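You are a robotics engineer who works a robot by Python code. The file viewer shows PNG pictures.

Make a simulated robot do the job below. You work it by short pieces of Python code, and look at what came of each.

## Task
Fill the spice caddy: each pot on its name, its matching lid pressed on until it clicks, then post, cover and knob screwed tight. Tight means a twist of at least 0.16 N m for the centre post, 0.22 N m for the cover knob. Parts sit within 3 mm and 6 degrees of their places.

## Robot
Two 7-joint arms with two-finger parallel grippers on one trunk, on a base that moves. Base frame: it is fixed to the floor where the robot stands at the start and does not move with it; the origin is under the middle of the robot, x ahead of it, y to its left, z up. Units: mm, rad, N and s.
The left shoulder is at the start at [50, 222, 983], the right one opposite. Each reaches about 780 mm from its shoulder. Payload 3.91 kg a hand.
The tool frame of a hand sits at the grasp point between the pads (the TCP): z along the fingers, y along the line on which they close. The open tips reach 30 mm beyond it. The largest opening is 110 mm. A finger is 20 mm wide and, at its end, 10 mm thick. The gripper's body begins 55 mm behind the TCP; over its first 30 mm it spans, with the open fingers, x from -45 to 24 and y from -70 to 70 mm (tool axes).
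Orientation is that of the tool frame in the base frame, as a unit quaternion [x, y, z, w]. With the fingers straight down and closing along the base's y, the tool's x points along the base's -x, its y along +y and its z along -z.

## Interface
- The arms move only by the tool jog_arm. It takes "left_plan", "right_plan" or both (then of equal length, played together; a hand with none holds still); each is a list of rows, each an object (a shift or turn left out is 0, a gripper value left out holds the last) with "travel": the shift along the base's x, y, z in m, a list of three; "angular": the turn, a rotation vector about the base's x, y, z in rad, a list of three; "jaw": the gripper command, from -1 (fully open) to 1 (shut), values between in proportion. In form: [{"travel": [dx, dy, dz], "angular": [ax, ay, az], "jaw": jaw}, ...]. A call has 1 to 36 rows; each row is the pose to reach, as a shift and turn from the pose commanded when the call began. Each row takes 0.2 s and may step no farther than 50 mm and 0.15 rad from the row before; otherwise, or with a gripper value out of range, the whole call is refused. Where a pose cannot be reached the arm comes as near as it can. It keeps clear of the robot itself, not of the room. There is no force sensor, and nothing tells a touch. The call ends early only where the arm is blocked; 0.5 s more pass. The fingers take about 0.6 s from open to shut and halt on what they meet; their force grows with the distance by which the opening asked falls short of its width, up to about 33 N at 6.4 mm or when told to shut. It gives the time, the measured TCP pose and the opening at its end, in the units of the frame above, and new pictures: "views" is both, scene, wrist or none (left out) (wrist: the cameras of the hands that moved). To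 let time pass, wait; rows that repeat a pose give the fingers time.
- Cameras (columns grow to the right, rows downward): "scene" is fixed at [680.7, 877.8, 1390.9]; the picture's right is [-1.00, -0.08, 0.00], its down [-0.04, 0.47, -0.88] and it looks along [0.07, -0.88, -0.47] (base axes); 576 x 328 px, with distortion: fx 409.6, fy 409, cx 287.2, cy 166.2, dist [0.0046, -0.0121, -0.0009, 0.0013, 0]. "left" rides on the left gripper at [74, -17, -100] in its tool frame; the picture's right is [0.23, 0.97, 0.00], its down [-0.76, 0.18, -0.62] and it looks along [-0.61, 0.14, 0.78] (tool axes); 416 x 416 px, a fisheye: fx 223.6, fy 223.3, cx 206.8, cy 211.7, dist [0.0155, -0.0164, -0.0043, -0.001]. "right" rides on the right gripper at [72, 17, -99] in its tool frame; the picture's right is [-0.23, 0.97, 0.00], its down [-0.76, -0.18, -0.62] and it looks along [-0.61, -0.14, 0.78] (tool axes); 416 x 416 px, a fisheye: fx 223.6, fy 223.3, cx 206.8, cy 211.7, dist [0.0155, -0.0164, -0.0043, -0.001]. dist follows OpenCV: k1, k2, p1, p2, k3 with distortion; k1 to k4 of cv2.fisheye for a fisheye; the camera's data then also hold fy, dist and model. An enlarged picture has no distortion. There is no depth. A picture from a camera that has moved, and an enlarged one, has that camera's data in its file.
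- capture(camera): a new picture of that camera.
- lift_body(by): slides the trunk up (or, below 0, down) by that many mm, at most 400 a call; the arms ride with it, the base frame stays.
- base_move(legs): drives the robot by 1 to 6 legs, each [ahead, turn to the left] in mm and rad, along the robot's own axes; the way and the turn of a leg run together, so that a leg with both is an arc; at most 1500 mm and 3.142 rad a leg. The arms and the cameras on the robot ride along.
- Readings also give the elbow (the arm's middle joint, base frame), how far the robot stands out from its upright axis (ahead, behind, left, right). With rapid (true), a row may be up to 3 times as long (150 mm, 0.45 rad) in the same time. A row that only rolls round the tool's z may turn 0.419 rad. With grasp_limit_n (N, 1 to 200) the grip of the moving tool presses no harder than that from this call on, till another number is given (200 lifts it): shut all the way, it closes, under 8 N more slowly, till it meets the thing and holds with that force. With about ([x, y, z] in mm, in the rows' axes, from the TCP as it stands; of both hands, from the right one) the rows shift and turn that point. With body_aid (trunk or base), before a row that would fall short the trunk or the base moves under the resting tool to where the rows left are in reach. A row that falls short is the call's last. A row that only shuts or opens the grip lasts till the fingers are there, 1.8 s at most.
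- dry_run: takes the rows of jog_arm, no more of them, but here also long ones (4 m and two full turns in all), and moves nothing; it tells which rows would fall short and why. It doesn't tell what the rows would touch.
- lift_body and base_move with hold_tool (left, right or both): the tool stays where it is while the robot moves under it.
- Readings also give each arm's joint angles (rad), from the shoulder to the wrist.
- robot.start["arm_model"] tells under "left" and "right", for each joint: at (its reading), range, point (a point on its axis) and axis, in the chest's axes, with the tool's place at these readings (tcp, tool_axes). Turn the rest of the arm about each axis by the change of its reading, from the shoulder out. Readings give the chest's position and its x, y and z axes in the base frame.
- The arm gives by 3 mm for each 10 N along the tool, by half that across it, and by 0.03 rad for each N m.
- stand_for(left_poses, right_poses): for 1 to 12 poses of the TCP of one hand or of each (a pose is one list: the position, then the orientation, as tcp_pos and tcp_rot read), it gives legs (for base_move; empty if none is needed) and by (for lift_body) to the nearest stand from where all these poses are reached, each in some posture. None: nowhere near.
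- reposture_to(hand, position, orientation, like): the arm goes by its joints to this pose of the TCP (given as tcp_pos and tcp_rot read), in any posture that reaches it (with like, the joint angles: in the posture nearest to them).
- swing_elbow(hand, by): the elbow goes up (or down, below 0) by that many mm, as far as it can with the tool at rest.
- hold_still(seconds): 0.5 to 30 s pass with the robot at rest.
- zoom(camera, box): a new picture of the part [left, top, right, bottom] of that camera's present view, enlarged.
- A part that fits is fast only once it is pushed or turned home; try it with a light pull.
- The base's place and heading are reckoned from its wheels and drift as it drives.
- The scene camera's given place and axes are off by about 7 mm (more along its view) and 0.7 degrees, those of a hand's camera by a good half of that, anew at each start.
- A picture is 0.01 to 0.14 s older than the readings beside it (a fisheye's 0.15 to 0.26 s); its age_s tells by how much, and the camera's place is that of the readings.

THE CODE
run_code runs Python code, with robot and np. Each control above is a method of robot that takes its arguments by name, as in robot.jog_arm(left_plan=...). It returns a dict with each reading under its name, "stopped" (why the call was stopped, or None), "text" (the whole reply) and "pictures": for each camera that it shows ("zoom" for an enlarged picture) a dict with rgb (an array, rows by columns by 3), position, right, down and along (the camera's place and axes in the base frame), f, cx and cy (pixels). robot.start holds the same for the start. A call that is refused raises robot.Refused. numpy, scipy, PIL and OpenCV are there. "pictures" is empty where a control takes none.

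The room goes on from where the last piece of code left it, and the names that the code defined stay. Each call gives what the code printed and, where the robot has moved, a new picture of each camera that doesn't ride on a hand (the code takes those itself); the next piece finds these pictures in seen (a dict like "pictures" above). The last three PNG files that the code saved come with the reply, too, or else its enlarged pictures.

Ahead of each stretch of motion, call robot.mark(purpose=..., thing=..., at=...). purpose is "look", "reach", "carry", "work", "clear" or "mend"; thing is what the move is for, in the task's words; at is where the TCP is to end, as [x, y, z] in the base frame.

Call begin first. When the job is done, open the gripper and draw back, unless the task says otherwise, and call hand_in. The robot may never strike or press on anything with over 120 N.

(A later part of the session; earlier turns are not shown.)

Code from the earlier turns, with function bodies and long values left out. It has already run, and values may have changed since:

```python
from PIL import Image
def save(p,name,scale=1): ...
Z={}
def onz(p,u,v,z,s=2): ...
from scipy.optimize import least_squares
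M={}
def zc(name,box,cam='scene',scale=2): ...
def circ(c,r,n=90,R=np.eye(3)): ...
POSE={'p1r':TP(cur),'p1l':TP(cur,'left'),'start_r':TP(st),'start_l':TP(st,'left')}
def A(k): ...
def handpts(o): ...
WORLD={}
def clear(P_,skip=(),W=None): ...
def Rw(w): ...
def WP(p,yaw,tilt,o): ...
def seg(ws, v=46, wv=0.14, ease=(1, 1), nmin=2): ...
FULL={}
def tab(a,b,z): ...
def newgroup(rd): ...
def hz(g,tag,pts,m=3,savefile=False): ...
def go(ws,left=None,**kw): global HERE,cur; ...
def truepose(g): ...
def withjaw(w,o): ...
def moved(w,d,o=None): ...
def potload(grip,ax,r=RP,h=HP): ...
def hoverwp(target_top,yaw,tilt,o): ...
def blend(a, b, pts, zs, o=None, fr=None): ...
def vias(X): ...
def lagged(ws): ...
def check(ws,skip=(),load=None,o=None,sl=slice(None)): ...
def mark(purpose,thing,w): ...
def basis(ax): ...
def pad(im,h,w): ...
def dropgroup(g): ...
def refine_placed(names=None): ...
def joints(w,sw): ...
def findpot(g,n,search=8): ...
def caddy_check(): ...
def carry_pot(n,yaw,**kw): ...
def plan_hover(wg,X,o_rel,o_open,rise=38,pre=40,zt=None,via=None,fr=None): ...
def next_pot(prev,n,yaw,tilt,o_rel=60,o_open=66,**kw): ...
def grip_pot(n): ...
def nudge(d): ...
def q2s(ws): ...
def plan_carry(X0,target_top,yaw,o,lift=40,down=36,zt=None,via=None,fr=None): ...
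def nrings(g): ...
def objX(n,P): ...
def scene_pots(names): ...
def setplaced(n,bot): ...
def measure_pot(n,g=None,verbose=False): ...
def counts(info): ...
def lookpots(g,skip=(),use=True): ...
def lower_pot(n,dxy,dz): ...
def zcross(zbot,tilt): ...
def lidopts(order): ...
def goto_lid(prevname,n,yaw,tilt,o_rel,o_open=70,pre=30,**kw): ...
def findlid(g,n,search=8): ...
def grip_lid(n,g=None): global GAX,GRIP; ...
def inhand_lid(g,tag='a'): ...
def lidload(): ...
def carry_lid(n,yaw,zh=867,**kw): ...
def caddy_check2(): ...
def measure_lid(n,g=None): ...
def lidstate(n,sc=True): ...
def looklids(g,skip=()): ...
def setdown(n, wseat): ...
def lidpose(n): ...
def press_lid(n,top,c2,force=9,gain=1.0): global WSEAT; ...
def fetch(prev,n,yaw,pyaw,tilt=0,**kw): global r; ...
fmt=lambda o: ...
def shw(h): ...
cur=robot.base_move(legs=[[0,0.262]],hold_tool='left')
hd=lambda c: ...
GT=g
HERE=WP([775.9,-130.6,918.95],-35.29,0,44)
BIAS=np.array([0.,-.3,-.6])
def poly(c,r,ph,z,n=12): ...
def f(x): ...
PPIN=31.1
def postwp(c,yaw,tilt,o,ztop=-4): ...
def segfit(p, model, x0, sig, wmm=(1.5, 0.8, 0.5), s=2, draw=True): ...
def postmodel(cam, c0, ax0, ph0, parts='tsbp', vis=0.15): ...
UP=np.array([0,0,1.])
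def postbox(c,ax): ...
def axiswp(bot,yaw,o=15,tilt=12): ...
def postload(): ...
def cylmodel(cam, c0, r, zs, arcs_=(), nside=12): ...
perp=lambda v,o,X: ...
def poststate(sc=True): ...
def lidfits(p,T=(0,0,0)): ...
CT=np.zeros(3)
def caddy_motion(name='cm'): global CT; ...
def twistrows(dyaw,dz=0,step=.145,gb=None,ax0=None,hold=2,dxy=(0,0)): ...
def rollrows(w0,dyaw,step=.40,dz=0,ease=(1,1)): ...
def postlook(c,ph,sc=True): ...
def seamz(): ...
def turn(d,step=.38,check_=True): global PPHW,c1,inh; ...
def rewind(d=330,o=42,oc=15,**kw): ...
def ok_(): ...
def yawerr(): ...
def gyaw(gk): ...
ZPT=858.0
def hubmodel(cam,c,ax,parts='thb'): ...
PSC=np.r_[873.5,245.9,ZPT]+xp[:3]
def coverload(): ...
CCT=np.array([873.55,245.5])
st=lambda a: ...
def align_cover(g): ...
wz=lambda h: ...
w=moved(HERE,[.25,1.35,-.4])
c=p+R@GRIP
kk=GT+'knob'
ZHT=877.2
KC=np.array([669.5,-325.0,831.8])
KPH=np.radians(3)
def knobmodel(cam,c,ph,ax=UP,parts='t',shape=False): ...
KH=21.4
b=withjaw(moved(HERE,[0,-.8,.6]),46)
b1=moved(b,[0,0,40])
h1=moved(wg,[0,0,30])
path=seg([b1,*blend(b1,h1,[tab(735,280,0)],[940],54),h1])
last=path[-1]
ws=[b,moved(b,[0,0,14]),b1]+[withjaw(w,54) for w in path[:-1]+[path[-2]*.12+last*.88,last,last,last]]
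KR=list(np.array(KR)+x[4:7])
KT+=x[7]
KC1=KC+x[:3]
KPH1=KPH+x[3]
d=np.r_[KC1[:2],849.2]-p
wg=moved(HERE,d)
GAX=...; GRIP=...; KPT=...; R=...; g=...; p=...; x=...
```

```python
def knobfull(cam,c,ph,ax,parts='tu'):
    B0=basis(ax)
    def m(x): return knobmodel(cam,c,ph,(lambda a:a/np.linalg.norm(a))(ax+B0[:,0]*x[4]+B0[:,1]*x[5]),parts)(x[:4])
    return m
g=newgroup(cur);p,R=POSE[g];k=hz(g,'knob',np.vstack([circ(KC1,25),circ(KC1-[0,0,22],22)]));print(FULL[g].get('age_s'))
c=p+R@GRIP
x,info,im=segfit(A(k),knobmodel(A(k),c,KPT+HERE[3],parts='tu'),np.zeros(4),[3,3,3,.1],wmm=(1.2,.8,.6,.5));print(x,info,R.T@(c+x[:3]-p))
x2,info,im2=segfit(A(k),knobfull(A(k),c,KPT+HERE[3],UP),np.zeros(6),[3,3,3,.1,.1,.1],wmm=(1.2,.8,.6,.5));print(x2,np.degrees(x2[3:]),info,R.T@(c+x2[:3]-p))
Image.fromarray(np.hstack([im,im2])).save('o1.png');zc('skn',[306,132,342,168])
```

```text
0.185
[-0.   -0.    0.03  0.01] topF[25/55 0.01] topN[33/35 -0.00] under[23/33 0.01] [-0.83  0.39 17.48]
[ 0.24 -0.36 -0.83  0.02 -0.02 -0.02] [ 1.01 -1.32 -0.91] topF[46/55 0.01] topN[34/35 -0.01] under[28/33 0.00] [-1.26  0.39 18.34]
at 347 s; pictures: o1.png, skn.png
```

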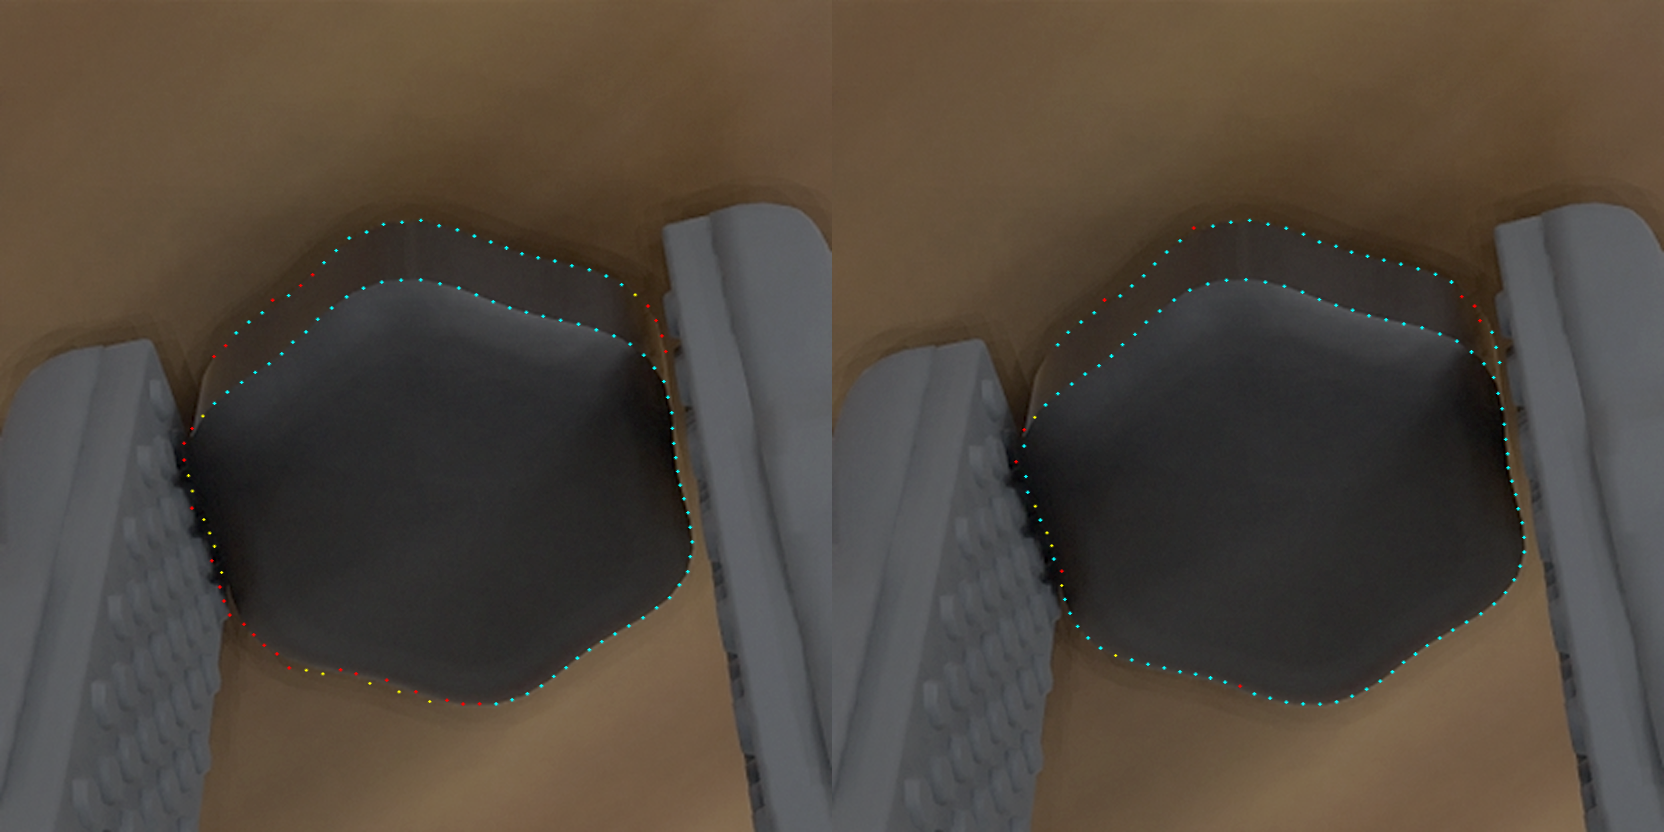

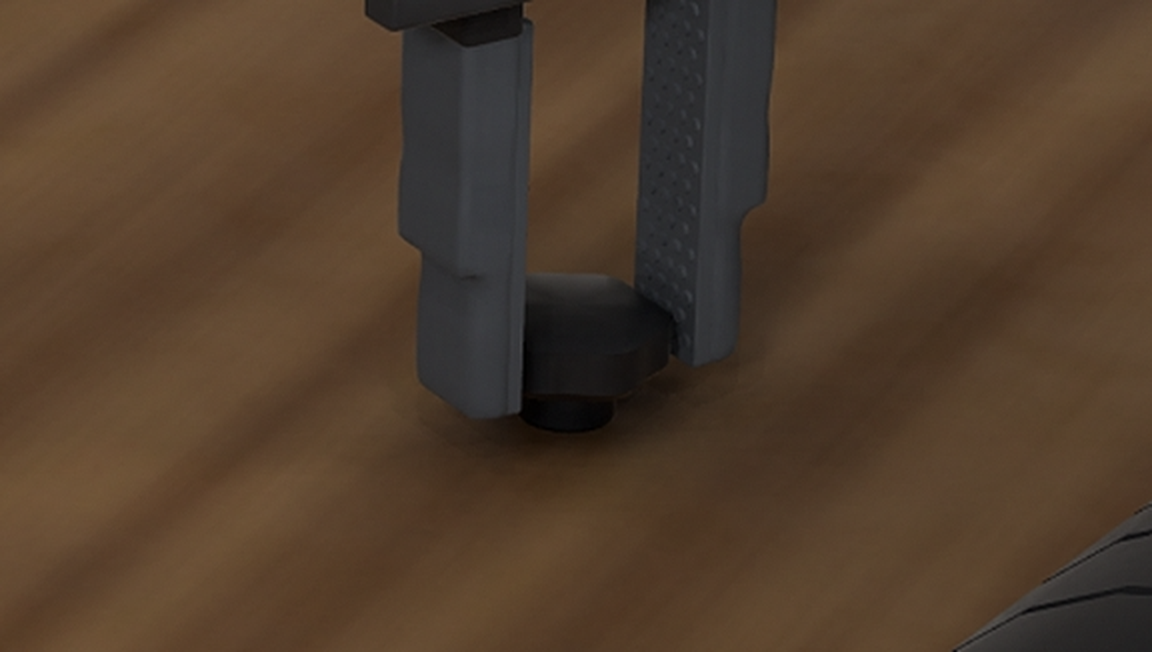

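```python
GRIP=np.array([-.8,.1,17.6]);WORLD.pop('knob')
ws=plan_carry(KC1,np.r_[CCT,924.5],58,20,lift=45,down=10,zt=952,via=[tab(740,230,0)])
ws=ws[:-5]+ws[-4:]
kl=potload(GRIP,GAX,18,KH)
print([(round(float(c[0])),c[1]) for c in [clear(np.vstack([handpts(35),kl])@Rw(w).T+w[:3]) for w in lagged(ws)[::2]]])
zc('sk1',[208,232,236,260]);dd=np.abs(Z['sk1']['rgb'].astype(float)/Z['sk1']['rgb'].mean()-Z['sk0']['rgb']/Z['sk0']['rgb'].mean()).mean();print('change at the caddy',dd)
if check(ws,load=kl,o=35) and dd<.05:
    mark('carry','cover knob',hoverwp(np.r_[CCT,903.],58,0,20));go(ws)
    g=newgroup(cur);looklids(g);p,R=truepose(g);c=p+R@GRIP;k=hz(g,'knob',np.vstack([circ(c,23),circ(np.r_[CCT,ZHT-12],20)]))
    x2,info,im2=segfit(A(k),knobfull(A(k),c,KPT+HERE[3],R@GAX),np.zeros(6),[3,3,3,.1,.1,.1],wmm=(1.5,.8,.6,.5));print(x2,np.degrees(x2[3:]),info,R.T@(c+x2[:3]-p))
    Image.fromarray(im2).save('o1.png');zc('sp',[204,222,238,260])
```

```text
[(258, 'shelf'), (258, 'shelf'), (258, 'shelf'), (256, 'shelf'), (244, 'shelf'), (218, 'shelf'), (180, 'shelf'), (148, 'shelf'), (128, 'shelf'), (125, 'shelf'), (128, 'shelf'), (117, 'shelf'), (100, 'shelf'), (95, 'shelf'), (85, 'cover'), (59, 'cover'), (52, 'cover'), (52, 'cover'), (36, 'pin'), (25, 'pin'), (27, 'pin'), (23, 'pin'), (21, 'pin'), (21, 'pin'), (21, 'pin')]
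change at the caddy 0.010835914538648402
rows 24 clear (20.8, 'pin', 45) reach 295..488
every row is in reach
t 351.6 rows 24 err [-0.3 -2.1 -1. ] rot [0.    0.    0.003] open 34.8 chest [303.5, 128.5, 1091.4] elbow [767.4, -17.4, 1078.7]
   q [ 1.496  0.646 -1.306  1.321 -1.686  1.768 -2.899]
group [ 0.1512  0.5215  0.6524 -0.0007  0.0006  0.0016] res [0.2  0.46 0.54 0.12 0.19 0.57]
lids turmeric[28, 37][-0.15  0.13 -0.02] chilli[30, 38][-0.45 -0.43  0.34] paprika[29, 38][ 0.51 -0.18 -0.08] pepper[34, 26][ 0.05 -0.16  0.29] cumin[38, 34][-0.15  0.09  0.4 ] salt[16, 33][0.02 0.42 0.38]
[-0.04  0.44 -0.31  0.01  0.02 -0.01] [ 0.76  1.2  -0.76] topF[42/55 0.01] topN[31/35 0.01] under[33/33 -0.00] [-1.15  0.37 17.91]
at 352 s; pictures: scene, sk1.png, o1.png, sp.png
```

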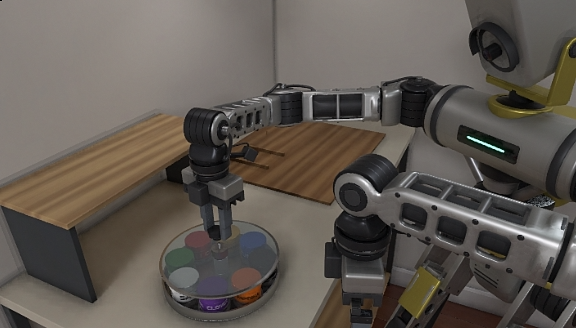

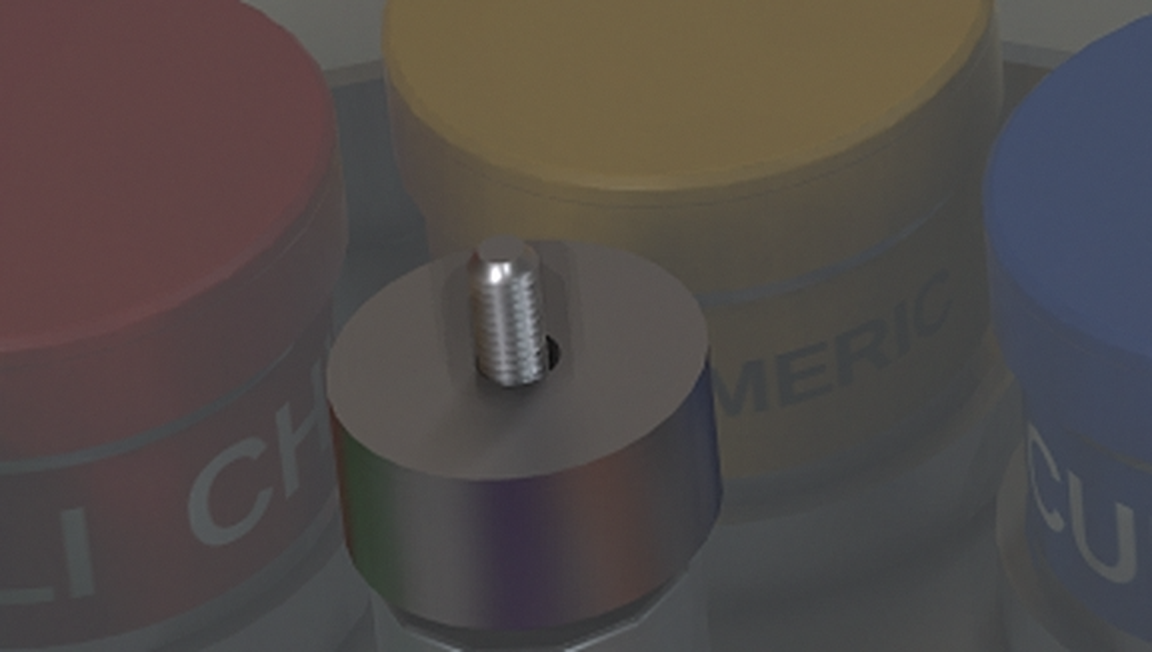

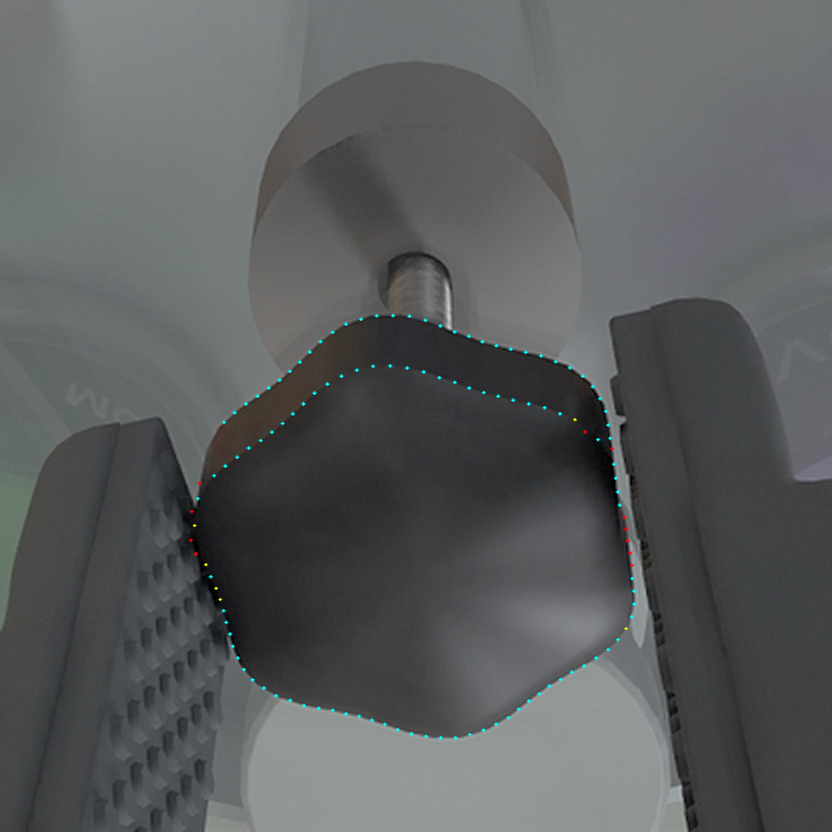

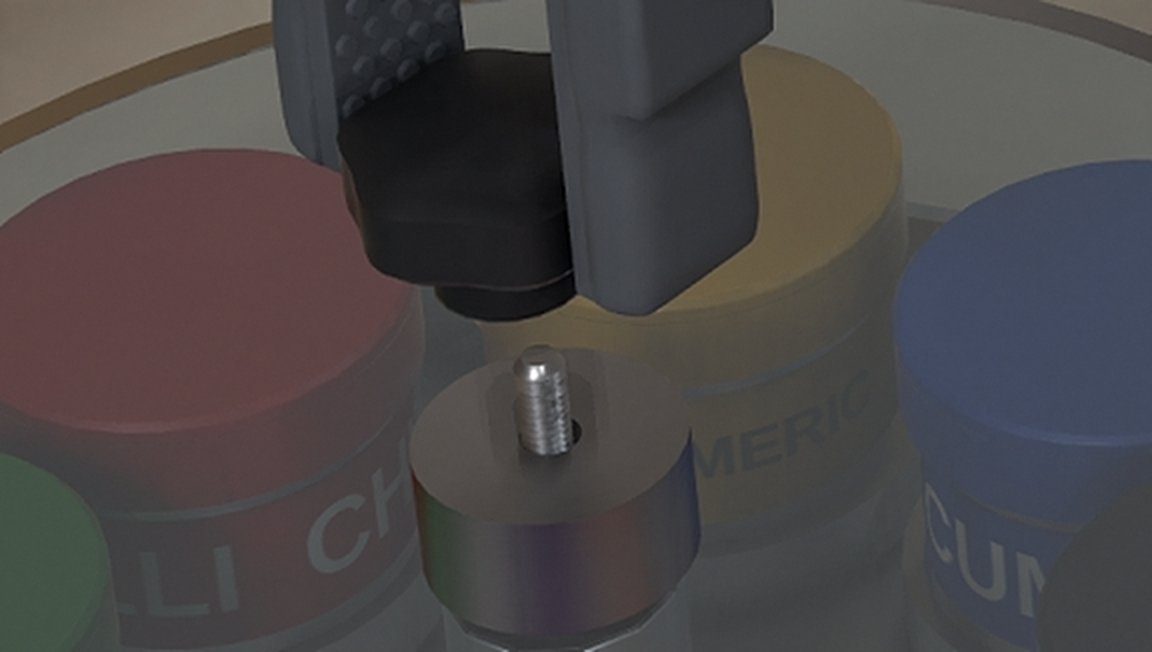

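```python
B0=basis(R@GAX);axk=R@GAX+B0[:,0]*x2[4]+B0[:,1]*x2[5];axk/=np.linalg.norm(axk);ck=c+x2[:3];phk=KPT+HERE[3]+x2[3];print('lean',np.degrees(axk[:2]),'top',ck,'bottom',ck-axk*KH)
# the hub and the pin in the hand picture
hb=np.r_[873.3,244.6,ZHT];x,info,im1=segfit(A(k),hubmodel(A(k),hb,UP,'tb'),np.zeros(5),[2,2,1e-4,1e-5,1e-5],wmm=(1.5,.8,.5));hubh=hb+x[:3];print('hand: hub',hubh,info)
x,info,im1b=segfit(A(k),cylmodel(A(k),np.r_[CCT,0],2.9,(ZHT+1,ZHT+6.5),[]),np.zeros(4),[1,1,1e-4,.2],wmm=(1,.6,.4));pinh=np.r_[CCT,ZHT+4]+x[:3];print('hand: pin',pinh,x[3],info)
x,info,im3=segfit(A('sp'),hubmodel(A('sp'),hb,UP,'tb'),np.zeros(5),[2,1e-4,2,1e-5,1e-5],wmm=(1.5,.8,.5));hubs=hb+x[:3];print('scene: hub',hubs,info)
x,info,im3b=segfit(A('sk1'),cylmodel(A('sk1'),PSC,2.9,(ZHT+2,ZHT+10),[(ZPT+PPIN,2.0,'far',70)]),np.zeros(4),[1,1e-4,1,.2],wmm=(.8,.5,.4));pins=PSC+[0,0,PPIN]+x[:3];print('scene: pin top',pins,x[3],info)
xs,info,im4=segfit(A('sp'),knobmodel(A('sp'),ck,phk,axk,'tus'),np.zeros(4),[2,1e-4,2,.02],wmm=(1.5,.8,.5));print('scene: knob',xs,info)
xs2,info,im5=segfit(A('sp'),knobmodel(A('sp'),ck,phk,axk,'s'),xs,[2,1e-4,2,.02],wmm=(1.,.6,.5));print('scene: stem only',xs2,info)
oh=A(k)['position'];os_=A('sp')['position'];bh=ck-axk*KH;bs=bh+(xs[:3]+xs2[:3])/2
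lat=lambda o,X:(lambda v:v/np.linalg.norm(v))(np.cross(X-o,UP))
def f(q):
    b_,h_,p_,e=q[:3],q[3:6],np.r_[q[6:8],ZPT+PPIN],q[8:11]
    return np.r_[perp(b_+e-bh,oh,bh)/.2,(b_+e-bh)/.6,perp(h_+e-hubh,oh,hubh)/.1,lat(oh,pinh)@(p_+e-pinh)/.1,perp(b_-bs,os_,bs)/.2,perp(h_-hubs,os_,hubs)/.1,perp(p_-pins,os_,pins)/.2,(h_[2]-ZHT)/.4,(p_[:2]-CCT)/.8,e/.8]
so=least_squares(f,np.r_[bh,hb,CCT,0,0,0]);q=so.x;REL=q[:3]-np.r_[q[6:8],q[5]];print('bottom',q[:3],'hub',q[3:6],'pin',q[6:8],'e',q[8:],'REL',REL,'cost',so.cost)
Image.fromarray(np.hstack([np.maximum(np.maximum(im2,im1),im1b),pad(np.maximum(im3,im4)[:,160:992],832,832)])).save('o1.png')
```

```text
lean [ 1.22 -0.47] top [874.11 245.41 924.77] bottom [873.66 245.59 903.38]
hand: hub [873.73 245.03 877.2 ] t[27/60 0.08] b[24/24 0.02]
hand: pin [873.56 245.43 881.2 ] 0.05103168639901198 sideA[8/12 0.01] sideB[12/12 0.00]
scene: hub [873.22 244.6  877.53] t[50/60 -0.00] b[21/24 0.06]
scene: pin top [873.33 245.9  889.81] 0.11395133787805255 sideA[7/12 -0.02] sideB[7/12 -0.05] arc0[15/16 -0.02]
scene: knob [-0.67  0.    0.38 -0.04] topF[9/55 0.08] topN[8/35 -0.02] under[0/33 0.25] stem[3/16 -0.14]
scene: stem only [ 0.13  0.    1.73 -0.04] stem[10/16 0.03]
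bottom [873.44 244.84 903.75] hub [873.36 244.34 877.32] pin [873.58 245.09] e [ 0.33  0.69 -0.16] REL [-0.14 -0.26 26.43] cost 2.030427660934423
at 352 s; pictures: o1.png
```

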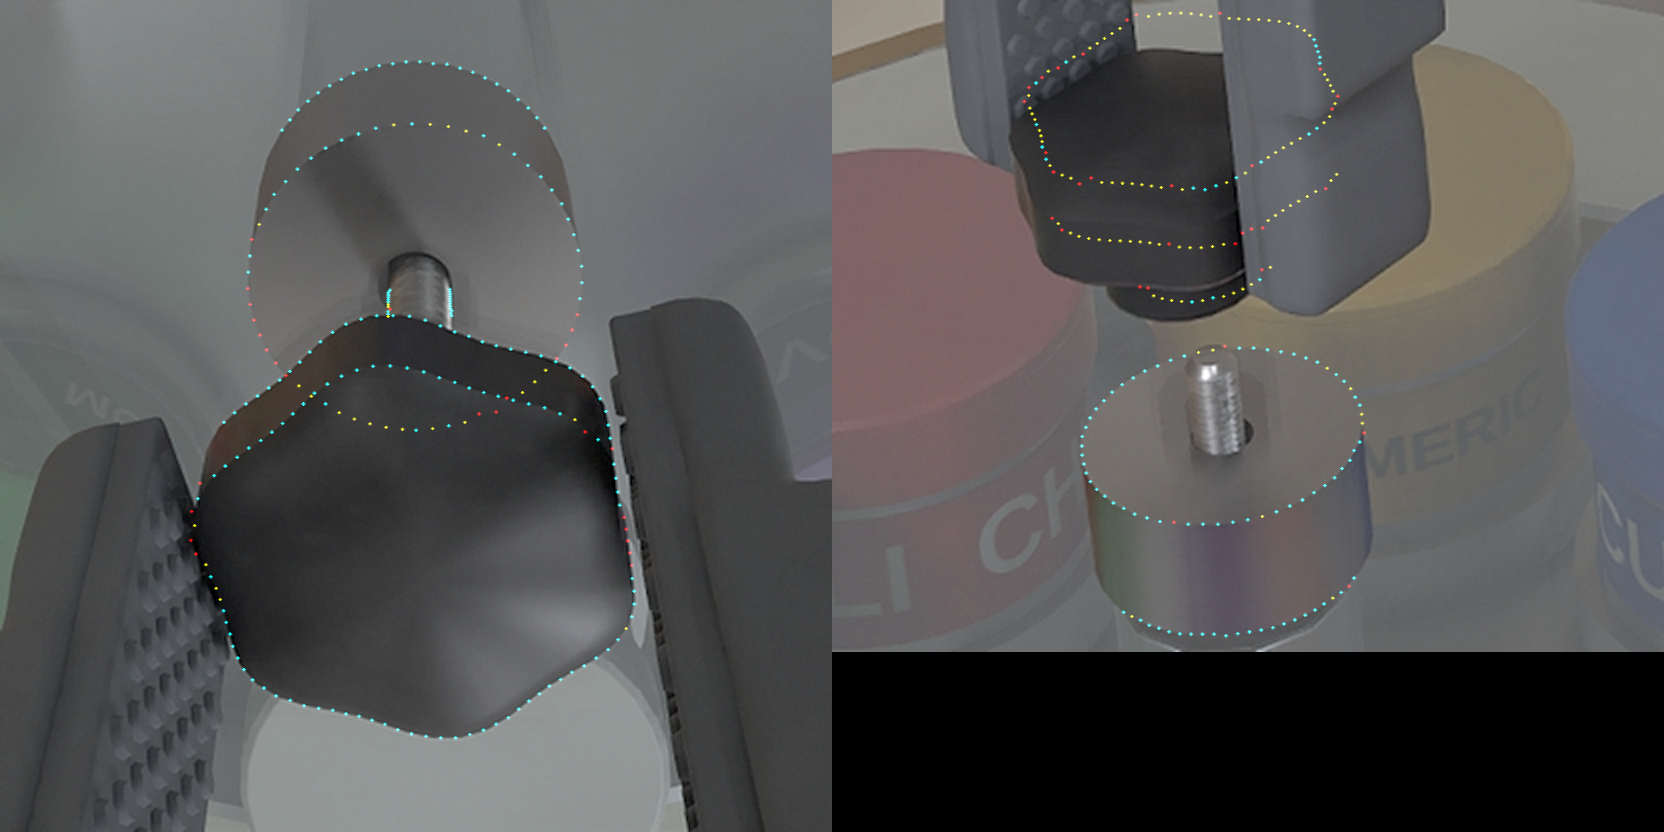

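```python
KR0=np.array(KR);KT0=KT;ck0=ck.copy();out=[]
for s_ in (1.015,1.02,1.025,1.03,1.035,1.04):
    KR=list(KR0*s_);KT=KT0*s_;KH=19.;ck=oh+(ck0-oh)*s_
    xs,info,im4=segfit(A('sp'),knobmodel(A('sp'),ck,phk,axk,'tu'),np.zeros(4),[2,1e-4,2,.02],wmm=(1.2,.8,.5));print(s_,ck,xs,info);out.append((xs,im4))
s_=1.027;KR=list(KR0*s_);KT=KT0*s_;ck=oh+(ck0-oh)*s_
xs,info,im4=segfit(A('sp'),knobmodel(A('sp'),ck,phk,axk,'tu'),np.zeros(4),[2,1e-4,2,.02],wmm=(1.2,.8,.5))
xs2,info,im5=segfit(A('sp'),knobmodel(A('sp'),ck+xs[:3],phk,axk,'s'),np.zeros(4),[2,1e-4,2,.02],wmm=(1.8,1.,.6,.5));print('stem relative to head',xs2,info)
Image.fromarray(np.maximum(im4,im5)).save('o1.png')
```

```text
1.015 [875.   246.31 922.91] [ 0.76 -0.   -1.31  0.01] topF[12/55 -0.02] topN[9/35 0.01] under[4/33 0.13]
1.02 [875.29 246.6  922.28] [-0.02  0.   -1.39  0.01] topF[30/55 0.01] topN[17/35 0.01] under[7/33 0.33]
1.025 [875.59 246.9  921.66] [-0.49 -0.   -0.56  0.  ] topF[28/55 -0.01] topN[16/35 -0.05] under[6/33 0.28]
1.03 [875.88 247.2  921.04] [-1.01 -0.    0.28  0.01] topF[27/55 0.00] topN[8/35 -0.11] under[7/33 0.20]
1.035 [876.18 247.49 920.42] [-0.33  0.    0.97  0.01] topF[12/55 0.01] topN[5/35 -0.20] under[9/33 0.04]
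1.04 [876.47 247.79 919.79] [-0.62 -0.    1.82  0.01] topF[11/55 -0.04] topN[7/35 -0.11] under[11/33 -0.01]
stem relative to head [ 0.04  0.   -0.18  0.  ] stem[14/16 0.00]
at 352 s; pictures: o1.png
```

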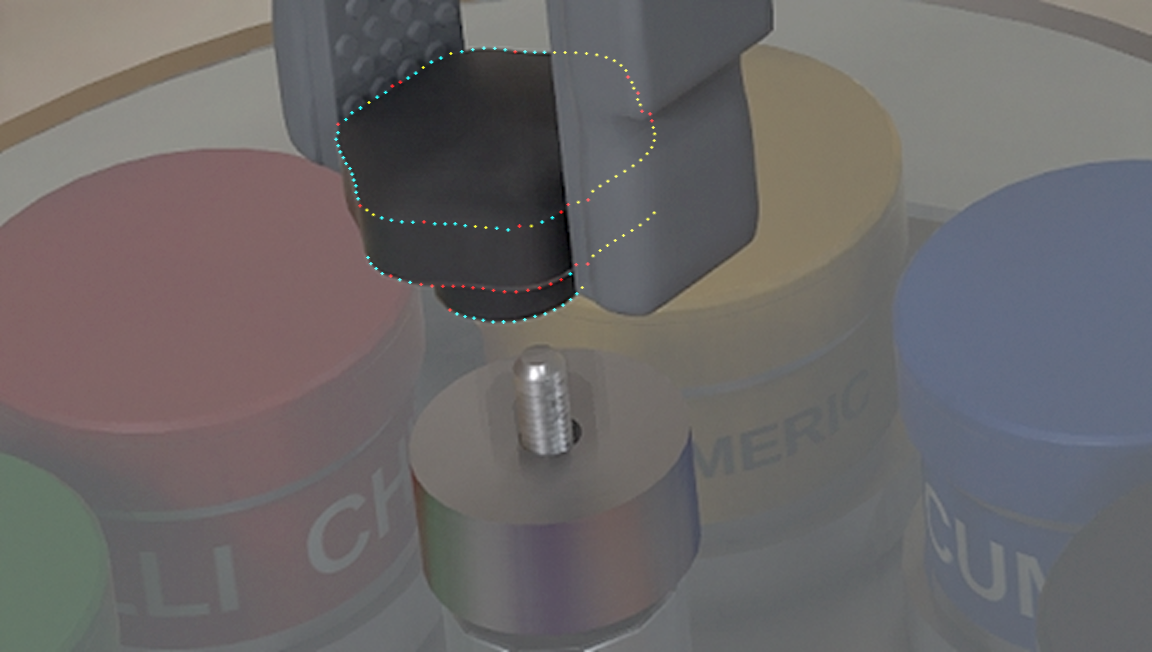

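```python
s_=18/(KR0[0]+KR0[1]+KR0[2]);print(s_);KR=list(KR0*s_);KT=KT0*s_;KH=19.1;ck=oh+(ck0-oh)*s_
xs,info,im4=segfit(A('sp'),knobmodel(A('sp'),ck,phk,axk,'ts'),np.zeros(4),[2,1e-4,2,.02],wmm=(1.,.7,.5));print(xs,info)
bh=ck-axk*KH;bs=bh+xs[:3]
so=least_squares(f,np.r_[bh,hb,CCT,0,0,0]);q=so.x;REL=q[:3]-np.r_[q[6:8],q[5]];print('bottom',q[:3],'hub',q[3:6],'pin',q[6:8],'e',q[8:],'REL',REL,'cost',so.cost)
GRIP=R.T@(ck-p);GAXK=R.T@axk;print('in hand top',GRIP,'bottom',GRIP-GAXK*KH,'true-cmd',p-q[8:]-HERE[:3])
```

```text
1.0252907161523133
[-0.52  0.   -0.53 -0.  ] topF[29/55 -0.01] topN[16/35 -0.06] stem[14/16 0.05]
bottom [874.92 246.66 901.75] hub [873.29 244.31 877.28] pin [873.54 245.15] e [0.22 0.47 0.63] REL [ 1.37  1.51 24.46] cost 1.2207941052467768
in hand top [-3.22 -0.11 21.06] bottom [-3.16  0.32 40.15] true-cmd [ 0.4  -1.27 -0.64]
at 352 s; pictures: none, as the robot has not moved
```

```python
W3_=moved(HERE,-REL);wz=lambda h:moved(W3_,[0,0,h])   # h: knob bottom above the hub
e0=-1.0;KPT=phk-HERE[3];KPW=phk
def knoblook(z0=None,free=True):
    global KPW,KLAST
    g=newgroup(cur);looklids(g);p,R=truepose(g);c=p+R@GRIP;k=hz(g,'knob',np.vstack([circ(c,24),circ(c-[0,0,40],20)]))
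    best=None
    for dph in (0,15,30,45):
        x,info,im=segfit(A(k),knobfull(A(k),c,KPW+np.radians(dph),UP),np.zeros(6),[3,3,3,.2,.03,.03],wmm=(2,1.2,.8,.5));n=sum(int(s.split('[')[1].split('/')[0]) for s in info.split(']') if '[' in s)
        if best is None or n>best[0]: best=(n,x,info,im,dph)
        if n>95: break
    n,x,info,im,dph=best;c1=c+x[:3];slip=(dph+np.degrees(x[3])+20)%60-20
    print('knob top',c1,'in hand',R.T@(c1-p),'lean',np.round(np.degrees(x[4:]),1),'lag %.1f'%slip,info,'true-cmd',p-HERE[:3],'yaw give %.4f'%((np.arctan2(-R[1,0],-R[0,0])-HERE[3]+np.pi)%(2*np.pi)-np.pi),'open',cur['right_opening'])
    zc('sp',[206,230,238,264]);ph=KPW+np.radians(slip);best=None
    for dz in (-1.2,0,1.2):
        c_=np.r_[PSC[:2],(z0 or c1[2])+dz];xs,i2,im2=segfit(A('sp'),knobmodel(A('sp'),c_,ph,UP,'tus'),np.zeros(4),[.6,1e-4,2,.02],wmm=(1.,.6,.4));n=sum(int(s.split('[')[1].split('/')[0]) for s in i2.split(']') if '[' in s)
        if best is None or n>best[0]: best=(n,c_+xs[:3],i2,im2)
    print('scene: top',best[1],'gap %.2f'%(best[1][2]-KH-ZHS),best[2]);KLAST=(slip,best[1][2],R.T@(c1-p),c1)
    Image.fromarray(np.hstack([im,pad(best[3][:,160:992],832,832)])).save('o1.png');return g
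ZHS=877.53+.9*(245.9-244.6-.75)*1   # hub top as the scene camera reads it on the pin's axis
go([wz(20),wz(15.5),wz(12),wz(8.5),wz(8.5)])
if cur['right_tcp_pos'][2]-HERE[2]-e0<2.2:
    go([wz(5),wz(2),wz(.5),wz(.5),wz(.5)])
g=knoblook()
```

```text
t 352.7 rows 5 err [-1.1 -0.9 -2.1] rot [0.    0.    0.003] open 34.8 chest [303.5, 128.4, 1091.4] elbow [769.9, -23.2, 1072.7]
   q [ 1.464  0.654 -1.314  1.339 -1.7    1.737 -2.892]
t 353.8 rows 5 err [ 0.1 -1.8  3. ] rot [-0.001 -0.003  0.005] open 34.8 chest [302.6, 129.8, 1091.7] elbow [765.4, -22.0, 1066.1]
   q [ 1.457  0.654 -1.318  1.339 -1.705  1.73  -2.892]
group [-0.1679  0.4325  0.4047 -0.0006  0.0008  0.0005] res [0.14 0.39 0.49 0.13 0.15 0.62]
lids turmeric[21, 39][-0.01  0.12 -0.05] chilli[29, 39][-0.21 -0.37  0.04] paprika[27, 39][ 0.41 -0.28 -0.03] pepper[38, 23][ 0.   -0.21  0.27] cumin[38, 37][-0.11  0.07  0.73] salt[32, 33][0.03 0.56 0.25]
knob top [873.82 245.64 901.22] in hand [-3.1   0.01 21.07] lean [0.2 0.1] lag 0.0 topF[46/55 0.01] topN[32/35 0.00] under[32/33 -0.00] true-cmd [ 0.34 -0.5   3.55] yaw give 0.0041 open 34.8
scene: top [873.28 245.9  900.69] gap 3.56 topF[31/55 -0.01] topN[17/35 -0.02] under[9/33 0.09] stem[4/16 -0.10]
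at 354 s; pictures: scene, sp.png, o1.png
```

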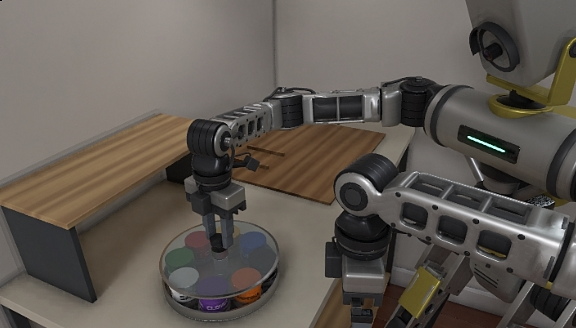

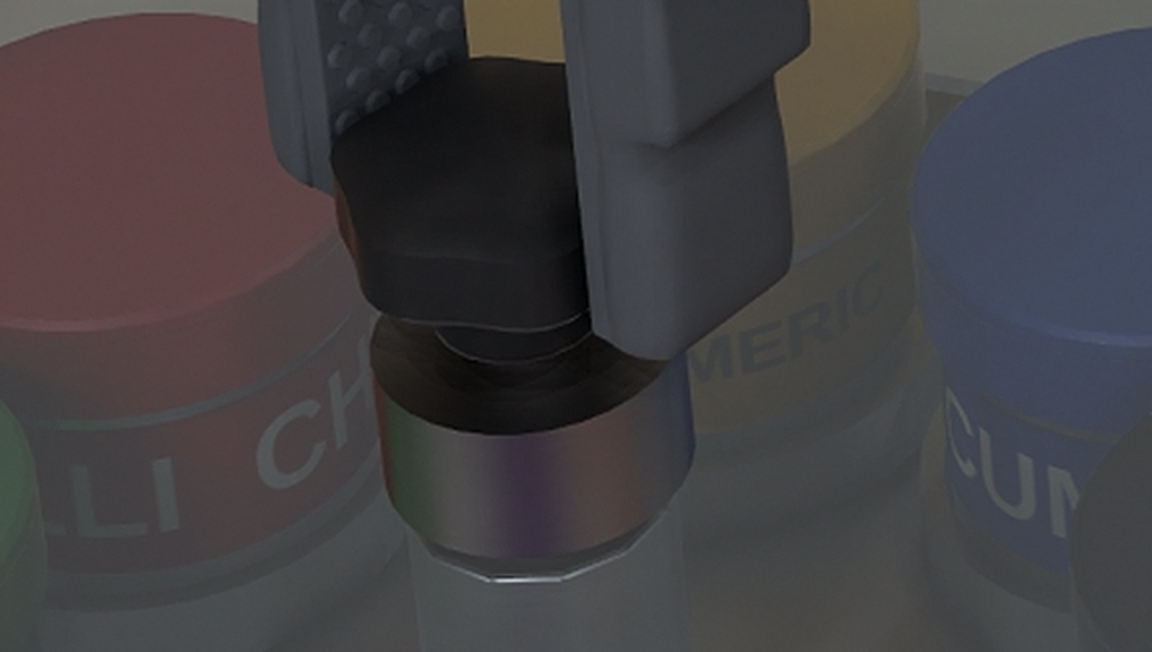

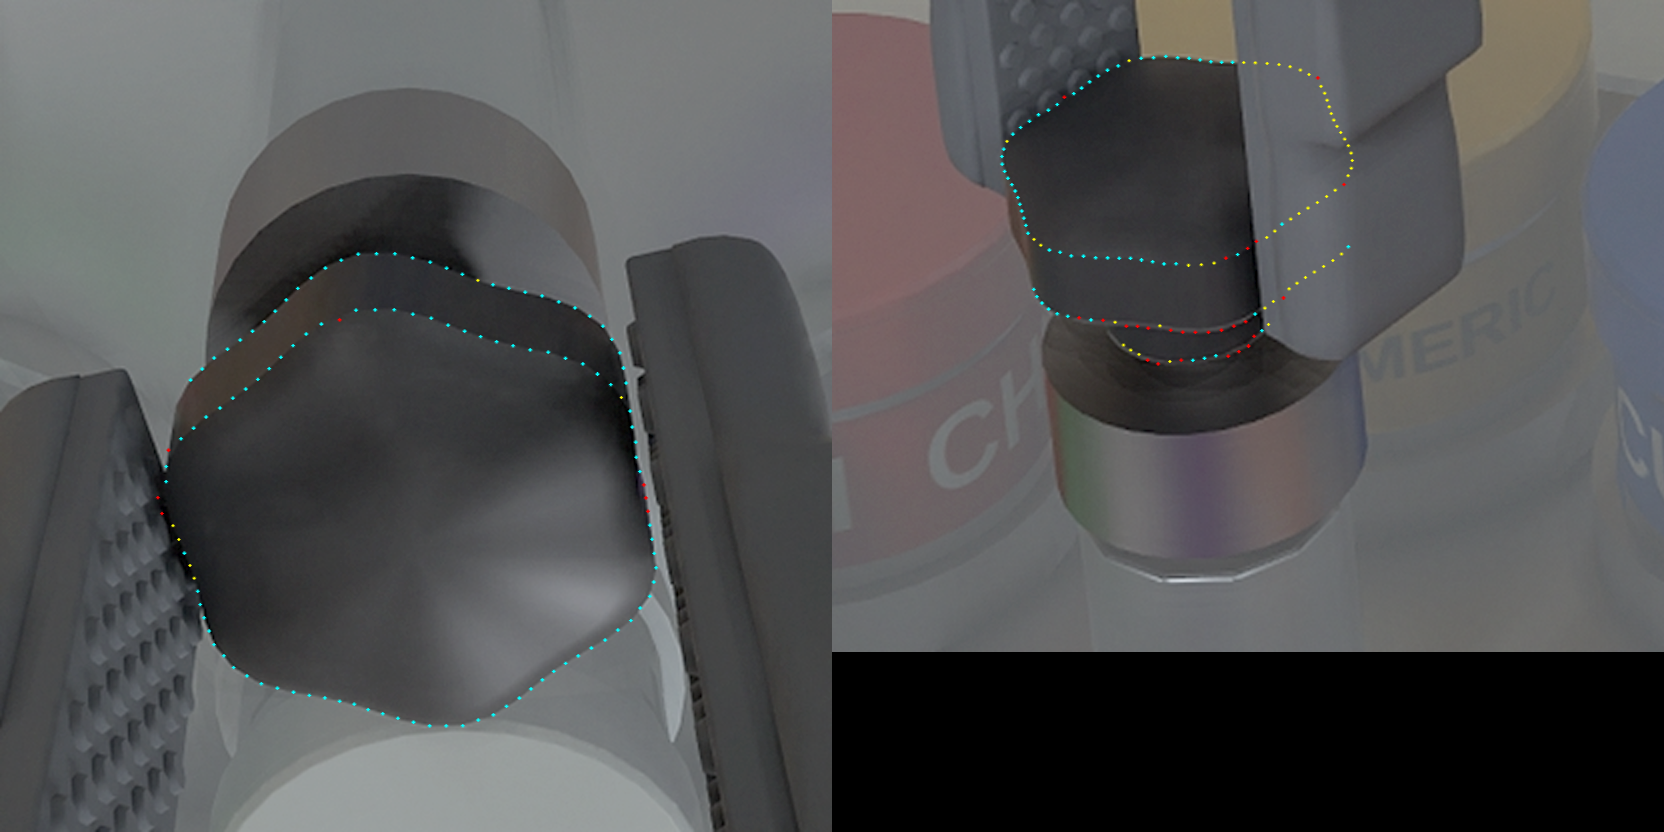

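```python
GRIP=np.array([-3.12,0,21.07]);GB=GRIP+[0,0,KH];print('commanded axis',HERE[:3]+Rw(HERE)@GB)
def kturn(d,dz=None,step=.33,dxy=(0,0),**kw):
    global KPW
    ws=twistrows(d,1.0*d/360 if dz is None else dz,step=step,dxy=dxy,hold=3);go(ws,**kw);KPW+=np.radians(d);caddy_motion();knoblook(KLAST[1]+d/360)
zc('cd',[158,222,290,328]);CT0=CT.copy()
mark('work','cover knob',HERE)
kturn(-150,dxy=(0,-.4))
```

```text
commanded axis [873.49 246.21 878.57]
t 356.3 rows 12 err [ 0.4 -1.8  2. ] rot [0.001 0.004 0.007] open 34.8 chest [302.6, 129.9, 1091.7] elbow [767.6, -13.8, 1055.3]
   q [ 1.401  0.621 -1.216  1.307 -1.77   1.778 -0.297]
caddy moved [-0.32 -0.08] turned -0.16 deg (coarse 0.0) ['salt', 'cardamom', 'cloves', 'chilli', 'paprika', 'cumin'] [-0.1  0.  -0.1  0.1 -0.1 -0.1  0.1 -0.1  0.2  0.  -0.   0.1]
group [ 0.6901  1.3228  0.7795  0.0009 -0.0001 -0.0003] res [0.66 0.62 0.09 0.27 0.45]
lids chilli[24, 30][-0.31 -1.06 -0.72] paprika[28, 31][ 0.42 -0.42 -0.14] pepper[19, 38][-0.59 -0.42 -0.77] cloves[27, 24][-0.17  0.37  0.06] salt[31, 29][-0.11  0.33  0.22] cardamom[24, 30][ 0.2   0.29 -0.47]
knob top [873.66 245.33 900.41] in hand [-3.08  0.05 21.02] lean [ 0.1 -0. ] lag -0.0 topF[48/55 0.00] topN[31/35 0.01] under[31/33 0.00] true-cmd [ 0.17 -0.55  3.12] yaw give 0.0056 open 34.8
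scene: top [873.33 245.9  900.29] gap 3.17 topF[30/55 -0.08] topN[25/35 -0.03] under[14/33 -0.05] stem[8/16 -0.02]
at 356 s; pictures: scene, cm.png, sp.png, o1.png
```

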